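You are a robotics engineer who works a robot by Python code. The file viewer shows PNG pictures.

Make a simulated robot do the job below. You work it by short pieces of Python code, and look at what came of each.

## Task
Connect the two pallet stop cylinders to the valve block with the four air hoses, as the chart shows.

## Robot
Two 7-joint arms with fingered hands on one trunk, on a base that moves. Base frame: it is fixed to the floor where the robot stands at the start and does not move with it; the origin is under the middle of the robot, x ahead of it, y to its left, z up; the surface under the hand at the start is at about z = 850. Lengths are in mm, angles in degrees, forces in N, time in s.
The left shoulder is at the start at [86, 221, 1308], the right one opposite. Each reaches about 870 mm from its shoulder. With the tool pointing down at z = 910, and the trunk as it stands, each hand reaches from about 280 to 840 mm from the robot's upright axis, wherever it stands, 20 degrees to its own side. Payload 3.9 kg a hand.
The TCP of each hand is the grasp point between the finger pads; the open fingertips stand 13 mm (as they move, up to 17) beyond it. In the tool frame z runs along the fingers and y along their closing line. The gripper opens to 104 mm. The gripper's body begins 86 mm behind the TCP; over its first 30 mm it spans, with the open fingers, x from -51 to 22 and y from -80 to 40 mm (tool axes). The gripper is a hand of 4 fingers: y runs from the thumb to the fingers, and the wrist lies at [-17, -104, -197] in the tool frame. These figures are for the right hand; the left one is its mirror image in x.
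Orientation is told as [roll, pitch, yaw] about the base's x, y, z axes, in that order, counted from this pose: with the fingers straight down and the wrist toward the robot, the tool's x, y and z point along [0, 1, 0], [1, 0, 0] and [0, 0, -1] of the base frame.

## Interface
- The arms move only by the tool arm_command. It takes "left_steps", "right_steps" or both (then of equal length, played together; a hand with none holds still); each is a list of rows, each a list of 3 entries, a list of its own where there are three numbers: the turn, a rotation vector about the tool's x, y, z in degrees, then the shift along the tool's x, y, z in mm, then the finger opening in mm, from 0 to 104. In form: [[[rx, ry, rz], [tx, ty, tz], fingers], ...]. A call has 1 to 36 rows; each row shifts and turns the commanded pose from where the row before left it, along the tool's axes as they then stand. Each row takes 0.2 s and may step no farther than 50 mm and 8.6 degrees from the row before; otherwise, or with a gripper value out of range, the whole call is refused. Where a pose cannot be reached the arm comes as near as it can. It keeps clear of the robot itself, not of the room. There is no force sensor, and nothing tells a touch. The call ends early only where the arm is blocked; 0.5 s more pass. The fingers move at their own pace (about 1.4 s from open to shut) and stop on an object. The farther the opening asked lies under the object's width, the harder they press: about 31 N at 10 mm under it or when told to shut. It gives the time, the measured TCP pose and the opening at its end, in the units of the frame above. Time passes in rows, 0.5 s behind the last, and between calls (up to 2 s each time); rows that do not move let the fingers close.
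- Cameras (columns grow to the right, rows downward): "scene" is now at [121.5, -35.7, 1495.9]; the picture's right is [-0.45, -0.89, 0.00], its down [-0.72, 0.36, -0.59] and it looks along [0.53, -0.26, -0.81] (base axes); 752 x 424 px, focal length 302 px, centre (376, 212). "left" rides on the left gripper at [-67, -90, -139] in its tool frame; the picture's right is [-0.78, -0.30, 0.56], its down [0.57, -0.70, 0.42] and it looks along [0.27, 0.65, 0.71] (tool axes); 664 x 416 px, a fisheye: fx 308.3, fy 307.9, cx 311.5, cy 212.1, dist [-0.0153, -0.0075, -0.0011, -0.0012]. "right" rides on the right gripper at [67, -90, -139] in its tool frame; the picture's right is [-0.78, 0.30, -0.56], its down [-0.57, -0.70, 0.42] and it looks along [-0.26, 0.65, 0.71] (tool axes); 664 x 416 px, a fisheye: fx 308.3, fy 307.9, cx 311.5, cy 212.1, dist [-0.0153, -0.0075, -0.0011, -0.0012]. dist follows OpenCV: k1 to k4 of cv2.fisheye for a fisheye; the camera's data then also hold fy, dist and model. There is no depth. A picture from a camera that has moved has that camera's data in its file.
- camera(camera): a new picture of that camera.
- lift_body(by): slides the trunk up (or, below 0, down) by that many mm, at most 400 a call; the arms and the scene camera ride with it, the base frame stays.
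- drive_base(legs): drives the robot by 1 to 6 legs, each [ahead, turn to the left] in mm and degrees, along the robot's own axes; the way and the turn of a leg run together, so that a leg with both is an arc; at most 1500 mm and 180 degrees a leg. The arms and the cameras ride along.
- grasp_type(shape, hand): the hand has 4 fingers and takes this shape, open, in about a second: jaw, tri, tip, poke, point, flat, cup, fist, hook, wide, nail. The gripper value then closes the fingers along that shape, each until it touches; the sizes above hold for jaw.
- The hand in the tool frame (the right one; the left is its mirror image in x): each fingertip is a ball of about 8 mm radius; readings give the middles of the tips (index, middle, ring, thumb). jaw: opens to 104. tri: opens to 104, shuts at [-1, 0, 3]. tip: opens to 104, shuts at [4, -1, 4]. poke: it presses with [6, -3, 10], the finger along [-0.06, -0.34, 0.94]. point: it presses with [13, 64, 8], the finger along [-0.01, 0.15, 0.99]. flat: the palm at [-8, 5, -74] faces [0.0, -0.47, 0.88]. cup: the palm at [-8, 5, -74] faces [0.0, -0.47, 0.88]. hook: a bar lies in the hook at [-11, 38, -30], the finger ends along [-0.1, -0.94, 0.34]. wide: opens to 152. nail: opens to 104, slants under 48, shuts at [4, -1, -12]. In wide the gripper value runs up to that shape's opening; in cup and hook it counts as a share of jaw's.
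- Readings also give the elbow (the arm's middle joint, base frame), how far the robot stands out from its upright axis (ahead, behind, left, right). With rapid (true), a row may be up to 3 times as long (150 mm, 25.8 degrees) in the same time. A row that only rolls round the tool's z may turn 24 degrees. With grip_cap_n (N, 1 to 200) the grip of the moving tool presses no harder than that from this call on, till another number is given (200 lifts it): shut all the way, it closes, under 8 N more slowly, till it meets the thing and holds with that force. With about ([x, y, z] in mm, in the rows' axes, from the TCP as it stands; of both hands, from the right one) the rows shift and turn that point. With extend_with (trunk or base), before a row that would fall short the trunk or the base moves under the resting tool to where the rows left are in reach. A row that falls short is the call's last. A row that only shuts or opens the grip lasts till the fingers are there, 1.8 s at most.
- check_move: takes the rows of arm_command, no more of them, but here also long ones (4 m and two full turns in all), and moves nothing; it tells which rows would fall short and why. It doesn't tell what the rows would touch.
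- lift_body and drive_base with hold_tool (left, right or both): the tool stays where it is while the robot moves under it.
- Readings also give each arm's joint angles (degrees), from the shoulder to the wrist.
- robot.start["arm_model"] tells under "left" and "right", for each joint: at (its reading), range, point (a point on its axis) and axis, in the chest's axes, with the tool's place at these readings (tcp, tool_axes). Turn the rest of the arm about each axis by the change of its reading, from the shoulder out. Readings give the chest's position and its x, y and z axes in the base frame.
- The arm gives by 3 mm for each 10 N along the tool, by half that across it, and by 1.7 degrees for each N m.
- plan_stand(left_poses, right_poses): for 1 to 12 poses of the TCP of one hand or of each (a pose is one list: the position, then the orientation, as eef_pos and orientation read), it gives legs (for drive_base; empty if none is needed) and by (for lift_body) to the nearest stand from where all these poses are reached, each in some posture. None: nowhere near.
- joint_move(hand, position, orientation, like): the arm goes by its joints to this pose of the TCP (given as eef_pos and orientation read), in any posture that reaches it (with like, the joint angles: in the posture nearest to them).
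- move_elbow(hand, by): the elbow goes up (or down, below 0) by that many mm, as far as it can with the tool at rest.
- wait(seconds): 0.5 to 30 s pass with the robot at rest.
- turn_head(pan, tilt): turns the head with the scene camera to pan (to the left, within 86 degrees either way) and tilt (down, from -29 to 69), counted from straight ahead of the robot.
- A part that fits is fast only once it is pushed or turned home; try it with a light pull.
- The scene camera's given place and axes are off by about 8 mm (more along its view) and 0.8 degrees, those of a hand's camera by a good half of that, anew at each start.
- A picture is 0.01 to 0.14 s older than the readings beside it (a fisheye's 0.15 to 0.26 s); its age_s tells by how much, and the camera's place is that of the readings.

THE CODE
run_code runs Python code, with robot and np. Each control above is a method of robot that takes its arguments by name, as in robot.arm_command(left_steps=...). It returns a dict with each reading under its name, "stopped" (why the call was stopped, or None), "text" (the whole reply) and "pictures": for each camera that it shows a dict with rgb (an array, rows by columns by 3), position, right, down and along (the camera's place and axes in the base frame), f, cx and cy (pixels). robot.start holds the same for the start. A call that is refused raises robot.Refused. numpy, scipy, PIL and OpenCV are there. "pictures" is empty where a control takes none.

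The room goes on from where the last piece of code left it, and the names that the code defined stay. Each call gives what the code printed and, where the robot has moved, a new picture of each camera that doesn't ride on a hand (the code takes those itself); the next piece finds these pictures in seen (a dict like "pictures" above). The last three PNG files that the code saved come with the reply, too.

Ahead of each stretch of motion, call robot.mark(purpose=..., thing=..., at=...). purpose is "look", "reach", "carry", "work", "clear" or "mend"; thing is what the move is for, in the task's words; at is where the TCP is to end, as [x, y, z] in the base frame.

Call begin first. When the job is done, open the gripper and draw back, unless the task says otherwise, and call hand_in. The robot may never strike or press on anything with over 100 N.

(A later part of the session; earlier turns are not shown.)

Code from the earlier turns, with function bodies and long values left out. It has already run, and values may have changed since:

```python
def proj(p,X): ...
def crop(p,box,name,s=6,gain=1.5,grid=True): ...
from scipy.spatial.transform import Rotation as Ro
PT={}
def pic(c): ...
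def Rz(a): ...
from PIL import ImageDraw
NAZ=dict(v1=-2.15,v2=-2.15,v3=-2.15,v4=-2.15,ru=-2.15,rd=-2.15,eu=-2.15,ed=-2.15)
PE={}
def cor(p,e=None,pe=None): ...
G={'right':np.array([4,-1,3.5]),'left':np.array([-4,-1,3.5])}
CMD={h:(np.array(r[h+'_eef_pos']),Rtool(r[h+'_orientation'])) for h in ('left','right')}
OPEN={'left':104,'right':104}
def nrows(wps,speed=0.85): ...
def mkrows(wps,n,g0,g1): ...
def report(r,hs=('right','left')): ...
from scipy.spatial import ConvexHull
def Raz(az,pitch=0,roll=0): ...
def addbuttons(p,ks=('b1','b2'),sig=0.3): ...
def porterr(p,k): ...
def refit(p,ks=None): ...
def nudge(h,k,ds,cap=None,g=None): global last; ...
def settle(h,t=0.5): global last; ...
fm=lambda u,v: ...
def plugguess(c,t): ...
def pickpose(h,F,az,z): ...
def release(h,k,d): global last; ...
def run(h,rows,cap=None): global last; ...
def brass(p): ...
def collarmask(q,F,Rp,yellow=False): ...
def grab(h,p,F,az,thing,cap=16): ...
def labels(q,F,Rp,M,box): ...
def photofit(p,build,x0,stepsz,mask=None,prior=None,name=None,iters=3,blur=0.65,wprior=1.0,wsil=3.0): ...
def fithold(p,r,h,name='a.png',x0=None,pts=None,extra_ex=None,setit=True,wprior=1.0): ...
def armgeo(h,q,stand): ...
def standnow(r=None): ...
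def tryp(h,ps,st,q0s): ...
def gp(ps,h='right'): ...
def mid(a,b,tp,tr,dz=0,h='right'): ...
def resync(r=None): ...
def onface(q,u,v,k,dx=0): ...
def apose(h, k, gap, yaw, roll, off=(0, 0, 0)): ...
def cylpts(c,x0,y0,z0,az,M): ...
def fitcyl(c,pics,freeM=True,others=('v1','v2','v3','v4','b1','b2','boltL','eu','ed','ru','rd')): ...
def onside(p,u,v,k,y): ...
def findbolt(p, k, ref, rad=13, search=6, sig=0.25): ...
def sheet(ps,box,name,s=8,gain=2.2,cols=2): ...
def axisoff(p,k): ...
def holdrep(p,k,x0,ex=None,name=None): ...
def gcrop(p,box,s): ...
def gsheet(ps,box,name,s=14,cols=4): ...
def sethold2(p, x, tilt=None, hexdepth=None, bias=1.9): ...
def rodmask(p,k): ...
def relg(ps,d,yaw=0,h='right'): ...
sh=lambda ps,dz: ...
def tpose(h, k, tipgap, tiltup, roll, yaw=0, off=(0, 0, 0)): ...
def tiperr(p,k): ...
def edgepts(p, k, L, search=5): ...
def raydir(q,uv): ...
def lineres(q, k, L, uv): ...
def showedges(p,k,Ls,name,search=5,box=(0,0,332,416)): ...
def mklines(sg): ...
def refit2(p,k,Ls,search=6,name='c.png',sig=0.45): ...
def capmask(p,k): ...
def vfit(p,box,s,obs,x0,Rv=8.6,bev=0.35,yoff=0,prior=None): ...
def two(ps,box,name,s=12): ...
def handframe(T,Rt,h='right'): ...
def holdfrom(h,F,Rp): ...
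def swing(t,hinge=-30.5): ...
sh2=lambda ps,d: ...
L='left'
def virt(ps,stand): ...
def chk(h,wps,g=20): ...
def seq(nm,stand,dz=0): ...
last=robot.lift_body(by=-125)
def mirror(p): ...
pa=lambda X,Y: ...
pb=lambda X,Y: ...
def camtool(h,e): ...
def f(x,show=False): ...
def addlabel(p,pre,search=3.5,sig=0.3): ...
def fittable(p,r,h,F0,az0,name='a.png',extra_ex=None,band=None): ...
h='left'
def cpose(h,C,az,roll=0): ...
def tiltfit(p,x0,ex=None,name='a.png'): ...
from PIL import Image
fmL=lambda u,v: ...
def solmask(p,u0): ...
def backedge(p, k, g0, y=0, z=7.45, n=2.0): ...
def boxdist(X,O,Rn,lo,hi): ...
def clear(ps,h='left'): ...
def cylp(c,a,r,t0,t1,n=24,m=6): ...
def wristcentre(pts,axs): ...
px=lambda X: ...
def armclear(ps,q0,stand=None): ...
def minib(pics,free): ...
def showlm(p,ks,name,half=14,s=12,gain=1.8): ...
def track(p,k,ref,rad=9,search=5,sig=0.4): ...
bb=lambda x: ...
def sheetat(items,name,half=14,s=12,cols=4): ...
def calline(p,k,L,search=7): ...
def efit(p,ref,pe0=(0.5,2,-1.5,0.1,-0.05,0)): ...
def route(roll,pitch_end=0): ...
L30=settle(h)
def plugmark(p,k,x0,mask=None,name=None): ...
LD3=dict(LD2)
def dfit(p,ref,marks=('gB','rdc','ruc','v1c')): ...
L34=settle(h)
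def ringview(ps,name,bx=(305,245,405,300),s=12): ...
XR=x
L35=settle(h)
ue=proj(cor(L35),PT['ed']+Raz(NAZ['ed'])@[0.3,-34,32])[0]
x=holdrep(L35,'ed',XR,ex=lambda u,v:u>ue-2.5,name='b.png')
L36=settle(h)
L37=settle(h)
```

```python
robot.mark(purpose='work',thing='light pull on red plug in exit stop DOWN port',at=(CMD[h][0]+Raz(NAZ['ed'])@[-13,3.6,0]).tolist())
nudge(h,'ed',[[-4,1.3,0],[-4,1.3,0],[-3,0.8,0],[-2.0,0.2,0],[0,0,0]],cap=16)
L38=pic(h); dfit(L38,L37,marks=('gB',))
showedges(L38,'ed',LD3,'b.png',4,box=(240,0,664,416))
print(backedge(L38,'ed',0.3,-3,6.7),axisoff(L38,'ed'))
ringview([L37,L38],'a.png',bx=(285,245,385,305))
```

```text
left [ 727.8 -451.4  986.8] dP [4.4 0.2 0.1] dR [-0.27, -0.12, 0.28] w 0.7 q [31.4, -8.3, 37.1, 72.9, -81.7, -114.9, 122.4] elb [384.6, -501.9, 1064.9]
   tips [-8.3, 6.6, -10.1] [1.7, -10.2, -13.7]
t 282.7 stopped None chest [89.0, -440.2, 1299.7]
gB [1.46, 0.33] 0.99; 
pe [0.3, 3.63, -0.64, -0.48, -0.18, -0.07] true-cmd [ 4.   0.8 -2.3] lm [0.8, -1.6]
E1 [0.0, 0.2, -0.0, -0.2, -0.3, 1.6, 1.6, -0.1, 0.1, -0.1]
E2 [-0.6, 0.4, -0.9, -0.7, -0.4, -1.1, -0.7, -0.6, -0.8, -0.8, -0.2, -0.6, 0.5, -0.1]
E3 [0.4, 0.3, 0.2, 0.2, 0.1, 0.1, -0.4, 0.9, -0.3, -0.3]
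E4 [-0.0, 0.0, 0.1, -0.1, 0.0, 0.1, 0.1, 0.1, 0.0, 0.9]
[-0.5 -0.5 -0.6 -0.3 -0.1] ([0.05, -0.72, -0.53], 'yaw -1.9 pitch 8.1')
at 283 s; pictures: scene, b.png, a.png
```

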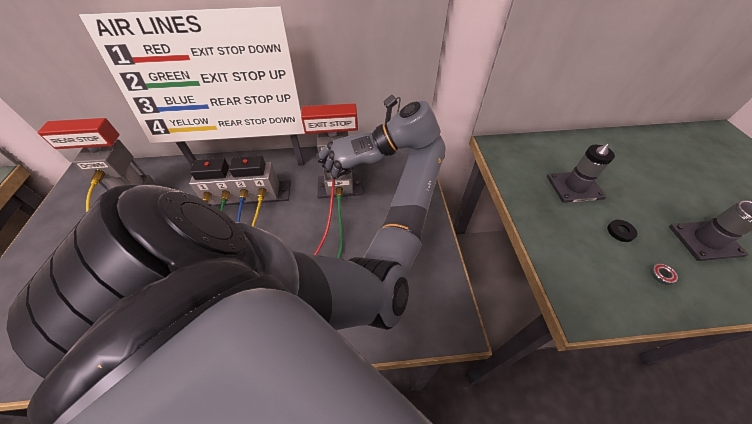

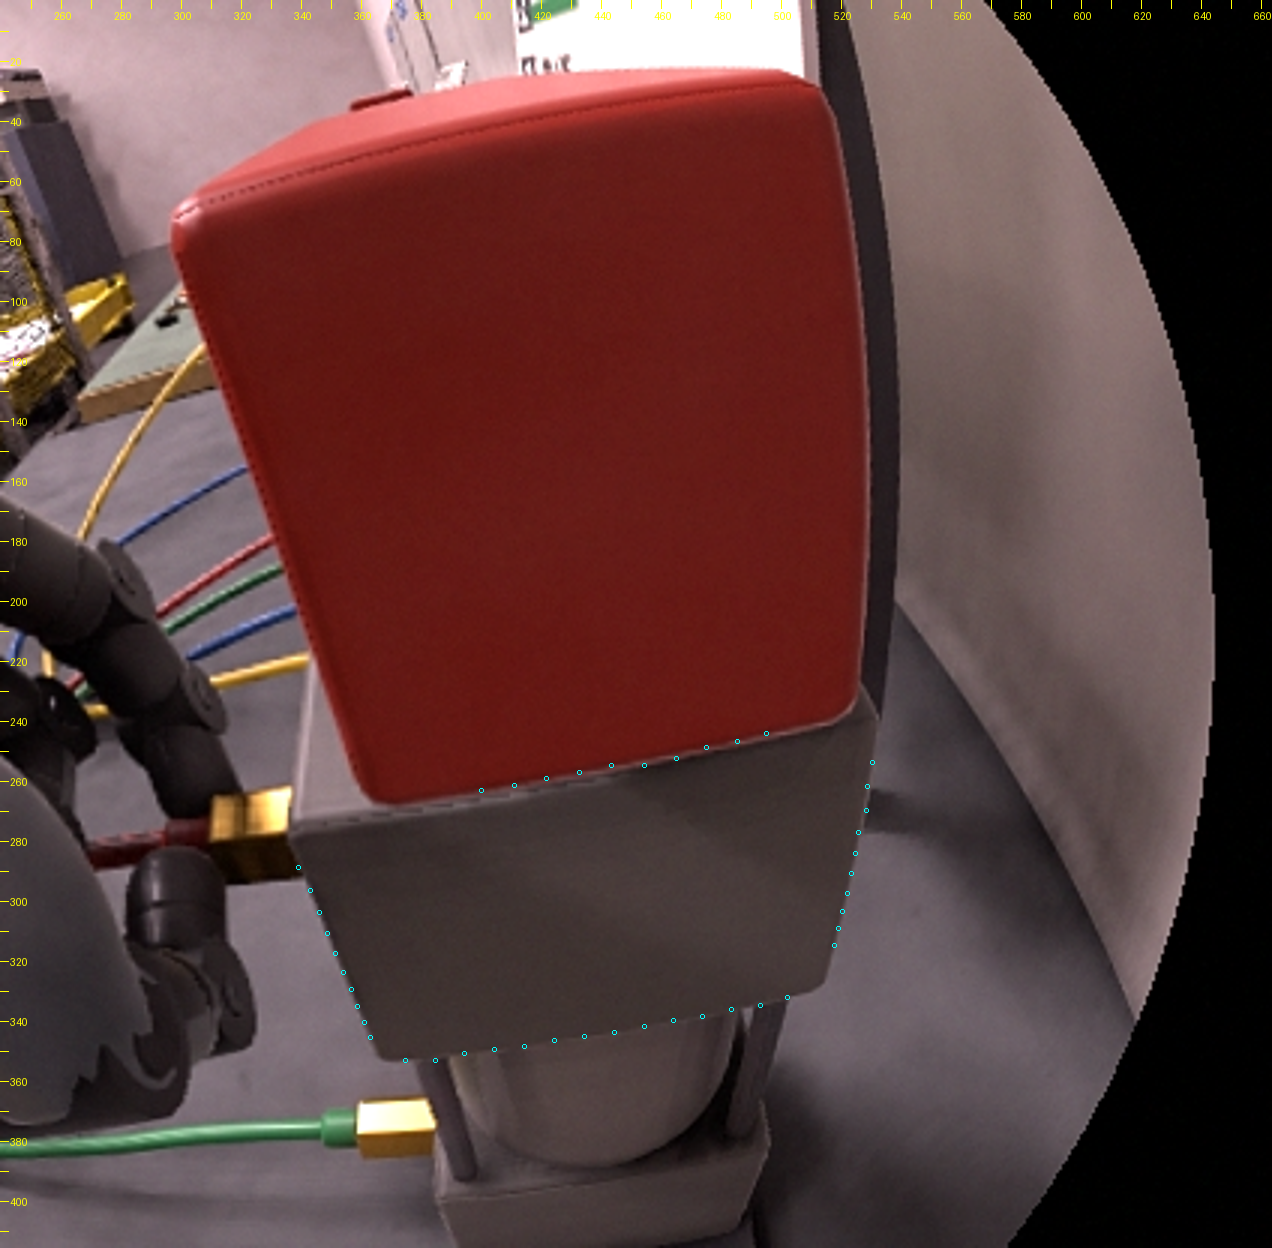

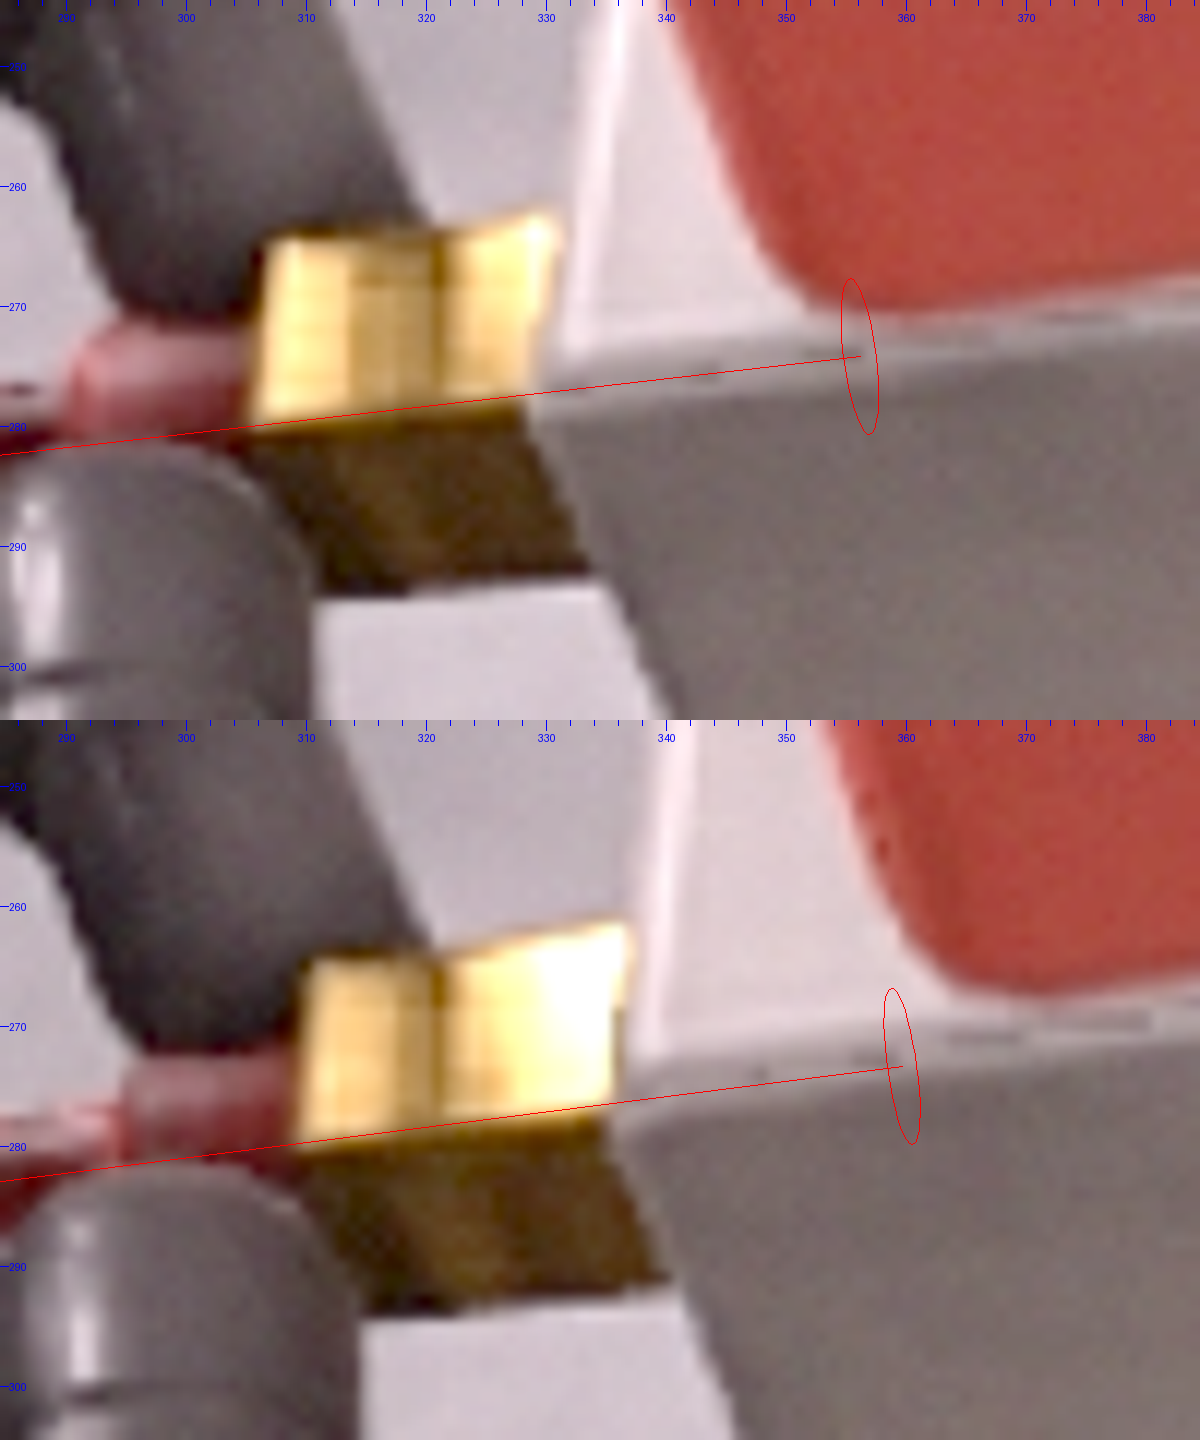

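```python
Rn=Raz(NAZ['ed'])
r0=(CMD[h][0]+Rn@[3,0,0],CMD[h][1])
r1=relg(r0,Rn@[-11,-1,2],h=L); r2=relg(r0,Rn@[-28,-9,16],-9,h=L); r3=relg(r0,Rn@[-75,-45,42],-30,h=L)
fin=cpose(h,[520,-590,1030],-62,14)
for w in [r1,r2,r3,fin]: print(np.round(gp(w,h)),clear(w)[0])
R=CMD[h][1]
rel_rows=[[[0,0,0],(R.T@(Rn@[3,0,0])).tolist(),0],[[0,0,0],[0,0,0],20]]
wp=[r0,r1,r2,r3,fin]; n=nrows(wp,0.75); rows=mkrows(wp,n,20,60)
for r in rows[:4]: r[2]=20
txt=robot.check_move(left_steps=rel_rows+rows)['text'].split('\n')[0]; print(n,txt)
if 'every row' in txt:
    robot.mark(purpose='clear',thing='red hose plug in exit stop DOWN port',at=fin[0].tolist())
    run(h,rel_rows); CMD[h]=r0; report(last,[h])
    run(h,rows); CMD[h]=fin; OPEN[h]=60; report(last,[h])
    L39=pic(h); S23=pic('scene')
    crop(L39,(0,0,664,416),'a.png',2,1.5,grid=False)
    crop(S23,(30,90,390,310),'b.png',4,1.3,grid=False)
```

```text
[ 717. -459. 1000.] {'wrist': 143, 'mid': 105, 'cam': 59, 'back': 96, 'knuckle': 74, 'thumb': 41}
[ 699. -466. 1014.] {'wrist': 175, 'mid': 136, 'cam': 83, 'back': 120, 'knuckle': 91, 'thumb': 68}
[ 651. -500. 1040.] {'wrist': 267, 'mid': 220, 'cam': 178, 'back': 171, 'knuckle': 135, 'thumb': 149}
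[ 521. -589. 1032.] {'wrist': 417, 'mid': 364, 'cam': 348, 'back': 283, 'knuckle': 237, 'thumb': 312}
13 left hand would fall short: row 6, 7, 8, 9, 10, 11, 12, 13, 14, 15 (row 6: the arm would meet the robot's body; short by 7.0 mm and 3.0 degrees; the last pose is in reach with the trunk moved by -50.0 mm; with extend_with the robot looks for a place from which the rows are in reach)
at 283 s; pictures: scene
```

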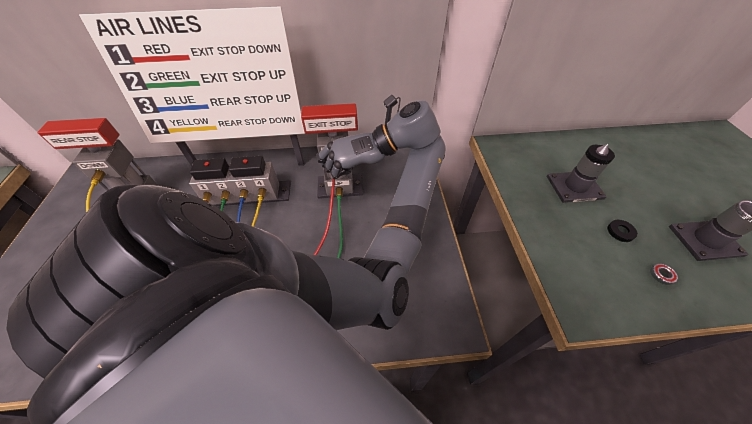

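```python
def relg2(ps,d,yaw,droll=0):
    R2=Rz(yaw)@Ro.from_rotvec(Rn[:,0]*np.radians(droll)).as_matrix()@ps[1]; return (gp(ps,h)+np.array(d,float)-R2@G[h],R2)
cands={}
cands['A']=[r0,relg2(r0,Rn@[-11,-1,2],-3),relg2(r0,Rn@[-26,-8,15],-14),relg2(r0,Rn@[-55,-35,30],-38,-4),cpose(h,[610,-590,1010],-72,10)]
cands['B']=[r0,relg2(r0,Rn@[-10,-1,3],-4),relg2(r0,Rn@[-22,-8,16],-15),relg2(r0,Rn@[-42,-35,28],-40,-5),cpose(h,[620,-600,1000],-80,5)]
cands['C']=[r0,relg2(r0,Rn@[-10,-1,3],-4),relg2(r0,Rn@[-22,-8,16],-15),relg2(r0,Rn@[-45,-40,25],-42,-5),cpose(h,[570,-620,980],-85,5)]
for k,wp in cands.items():
    n=nrows(wp,0.75); rows=mkrows(wp,n,20,60)
    print(k,n,robot.check_move(left_steps=rel_rows+rows)['text'].split('\n')[0][:200])
    for w in wp[1:]: print('  ',np.round(gp(w,h)),clear(w)[0])
```

```text
A 14 every row is in reach
   [ 717. -459. 1000.] {'wrist': 147, 'mid': 109, 'cam': 63, 'back': 97, 'knuckle': 72, 'thumb': 44}
   [ 701. -465. 1013.] {'wrist': 180, 'mid': 141, 'cam': 89, 'back': 119, 'knuckle': 87, 'thumb': 71}
   [ 671. -491. 1028.] {'wrist': 247, 'mid': 199, 'cam': 162, 'back': 146, 'knuckle': 105, 'thumb': 130}
   [ 611. -589. 1012.] {'wrist': 321, 'mid': 268, 'cam': 273, 'back': 182, 'knuckle': 139, 'thumb': 232}
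B 15 every row is in reach
   [ 718. -459. 1001.] {'wrist': 148, 'mid': 109, 'cam': 64, 'back': 97, 'knuckle': 71, 'thumb': 44}
   [ 705. -465. 1014.] {'wrist': 179, 'mid': 138, 'cam': 89, 'back': 116, 'knuckle': 83, 'thumb': 68}
   [ 684. -491. 1026.] {'wrist': 236, 'mid': 187, 'cam': 153, 'back': 132, 'knuckle': 91, 'thumb': 119}
   [ 621. -599. 1002.] {'wrist': 299, 'mid': 247, 'cam': 265, 'back': 162, 'knuckle': 126, 'thumb': 226}
C 16 every row is in reach
   [ 718. -459. 1001.] {'wrist': 148, 'mid': 109, 'cam': 64, 'back': 97, 'knuckle': 71, 'thumb': 44}
   [ 705. -465. 1014.] {'wrist': 179, 'mid': 138, 'cam': 89, 'back': 116, 'knuckle': 83, 'thumb': 68}
   [ 681. -496. 1023.] {'wrist': 241, 'mid': 192, 'cam': 160, 'back': 135, 'knuckle': 91, 'thumb': 125}
   [ 571. -619.  982.] {'wrist': 345, 'mid': 297, 'cam': 319, 'back': 208, 'knuckle': 177, 'thumb': 277}
at 283 s; pictures: scene
```

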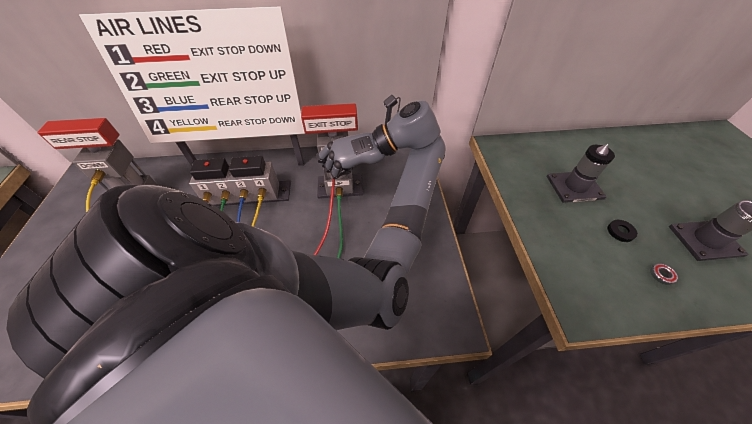

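```python
wp=cands['C']; n=nrows(wp,0.75); rows=mkrows(wp,n,20,60)
for r in rows[:5]: r[2]=20
robot.mark(purpose='clear',thing='red hose plug in exit stop DOWN port',at=wp[-1][0].tolist())
run(h,rel_rows+rows); CMD[h]=wp[-1]; OPEN[h]=60; report(last,[h])
L39=pic(h); S23=pic('scene')
crop(L39,(0,0,664,416),'a.png',2,1.5,grid=False)
crop(S23,(30,90,390,310),'b.png',4,1.3,grid=False)
```

```text
left [ 571.9 -618.2  968.9] dP [-0.8 -1.4  0.1] dR [-0.2, -0.02, 0.22] w 60.3 q [-5.6, 0.5, -23.0, 117.8, -44.1, -104.0, 89.9] elb [295.1, -353.1, 1009.7]
   tips [-11.2, 37.6, -4.5] [0.1, -39.0, -4.9]
t 287.4 stopped None chest [89.4, -441.2, 1300.0]
at 287 s; pictures: scene, a.png, b.png
```

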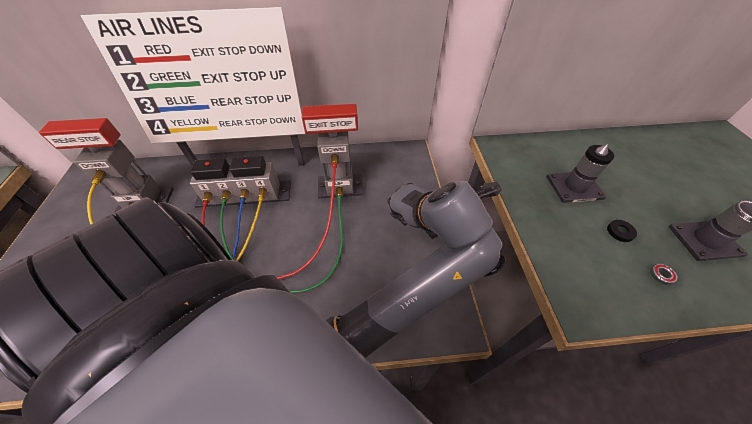

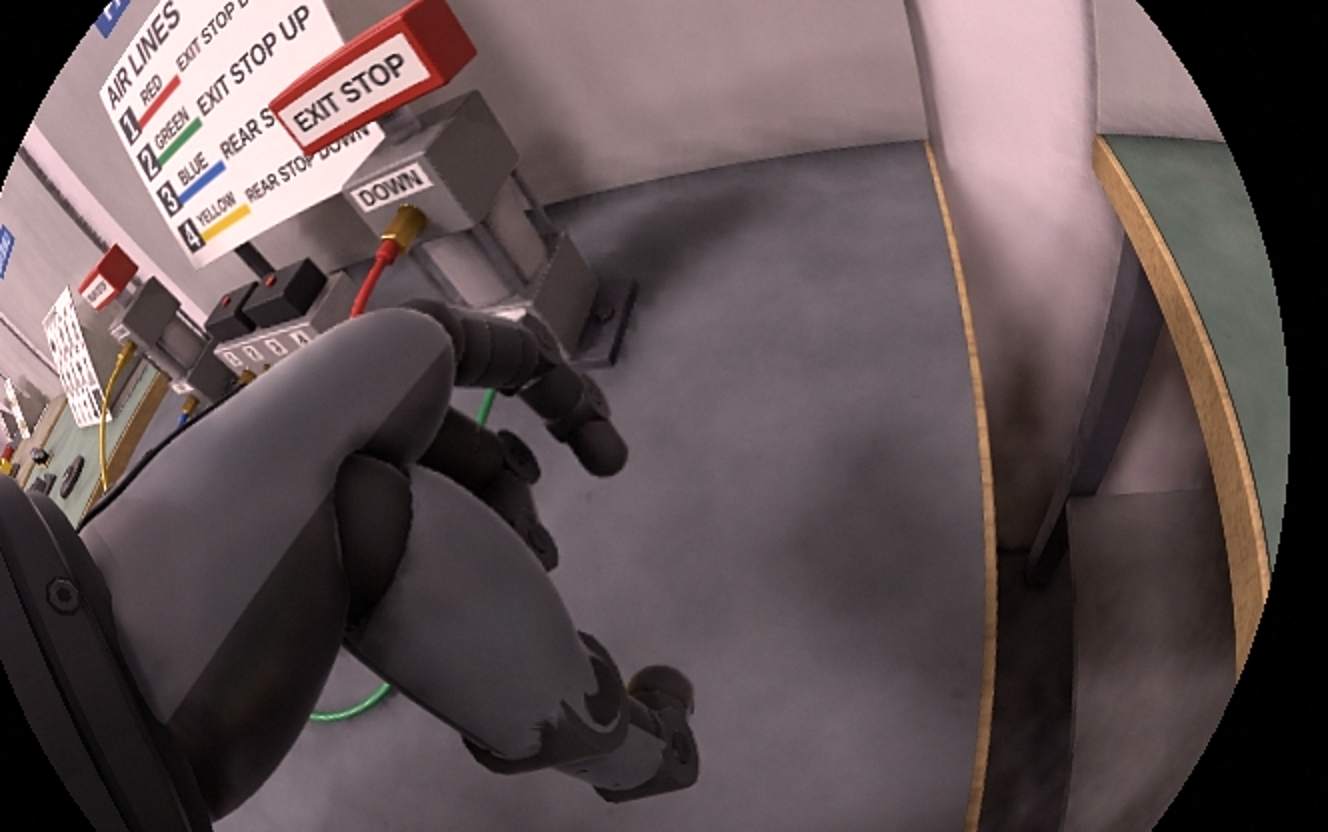

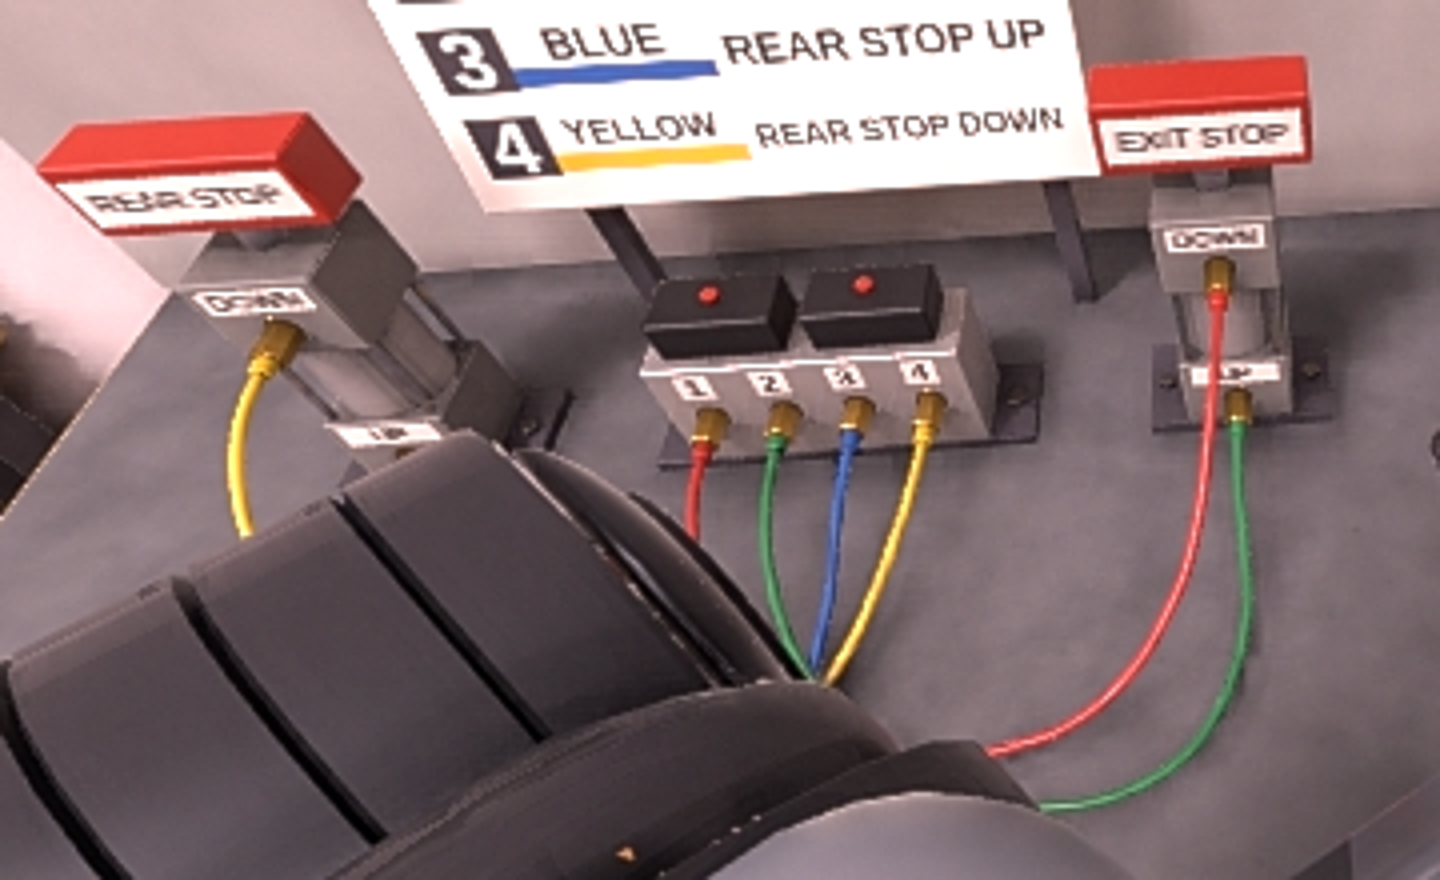

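```python
addbuttons(L39,sig=0.8); addlabel(L39,'elD'); refit(L39)
def seatview(items,name,half=22,s=7):
    S_=Image.new('RGB',(2*half*s*4,2*half*s*((len(items)+3)//4)))
    for i,(p,k) in enumerate(items):
        q=cor(p); Rn=Raz(NAZ[k]); c=np.round(proj(q,PT[k]-Rn[:,0]*12)).astype(int); b=c-half
        im=crop(p,(b[0],b[1],b[0]+2*half,b[1]+2*half),None,s,1.7,grid=False); d=ImageDraw.Draw(im)
        X=np.array([PT[k]+Rn@[t,8.3*np.cos(a),8.3*np.sin(a)] for t in (0,-24) for a in np.linspace(0,6.28,24)]); w=(proj(q,X)-b+.5)*s; hv_=ConvexHull(w).vertices
        d.line([tuple(a) for a in w[np.r_[hv_,hv_[0]]]],fill=(0,255,255)); d.text((4,4),k+' '+p['cam'],fill=(255,255,255))
        S_.paste(im,(2*half*s*(i%4),2*half*s*(i//4)))
    S_.save(name)
seatview([(L39,'ed'),(L39,'rd'),(L39,'ru'),(L38,'eu'),(L30,'v1'),(L30,'v2'),(L30,'v3'),(L30,'v4'),(S23,'v1'),(S23,'v3'),(S23,'rd'),(S23,'eu')],'a.png')
print(last['left_gripper_width'],last['right_gripper_width'],last['right_eef_pos'])
```

```text
b1 [-0.78, -0.82]; b2 [-0.86, -0.74]; 
elD ragged
pe [-0.05, -0.13, -0.56, -0.11, 0.06, -0.0] res [0.1, 0.2, 0.2, 0.1] true-cmd [-2.2 -3.4  0.4]
60.3 23.2 [64.7, -991.3, 1130.1]
at 287 s; pictures: a.png
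```

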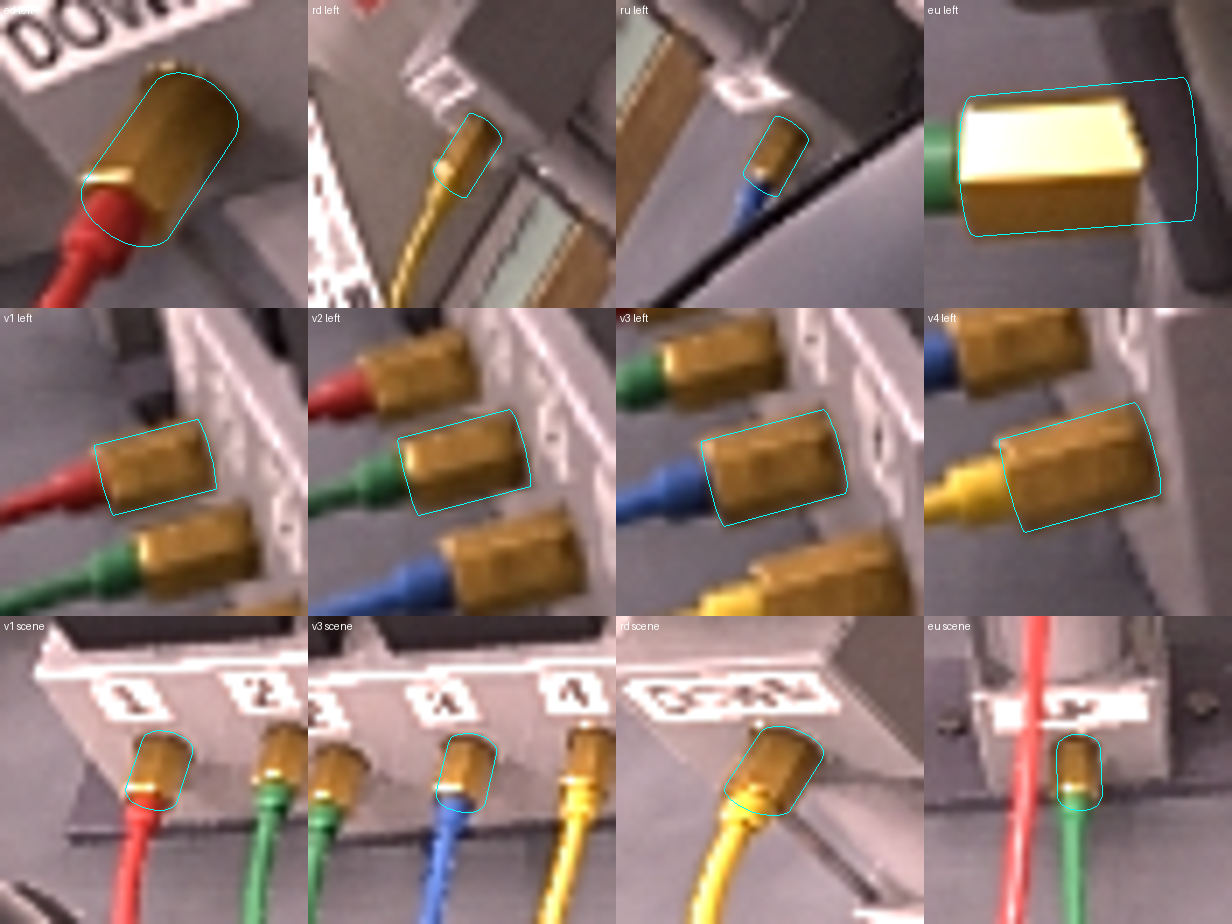

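Request:
hand_in()

```text
Handed in.
```

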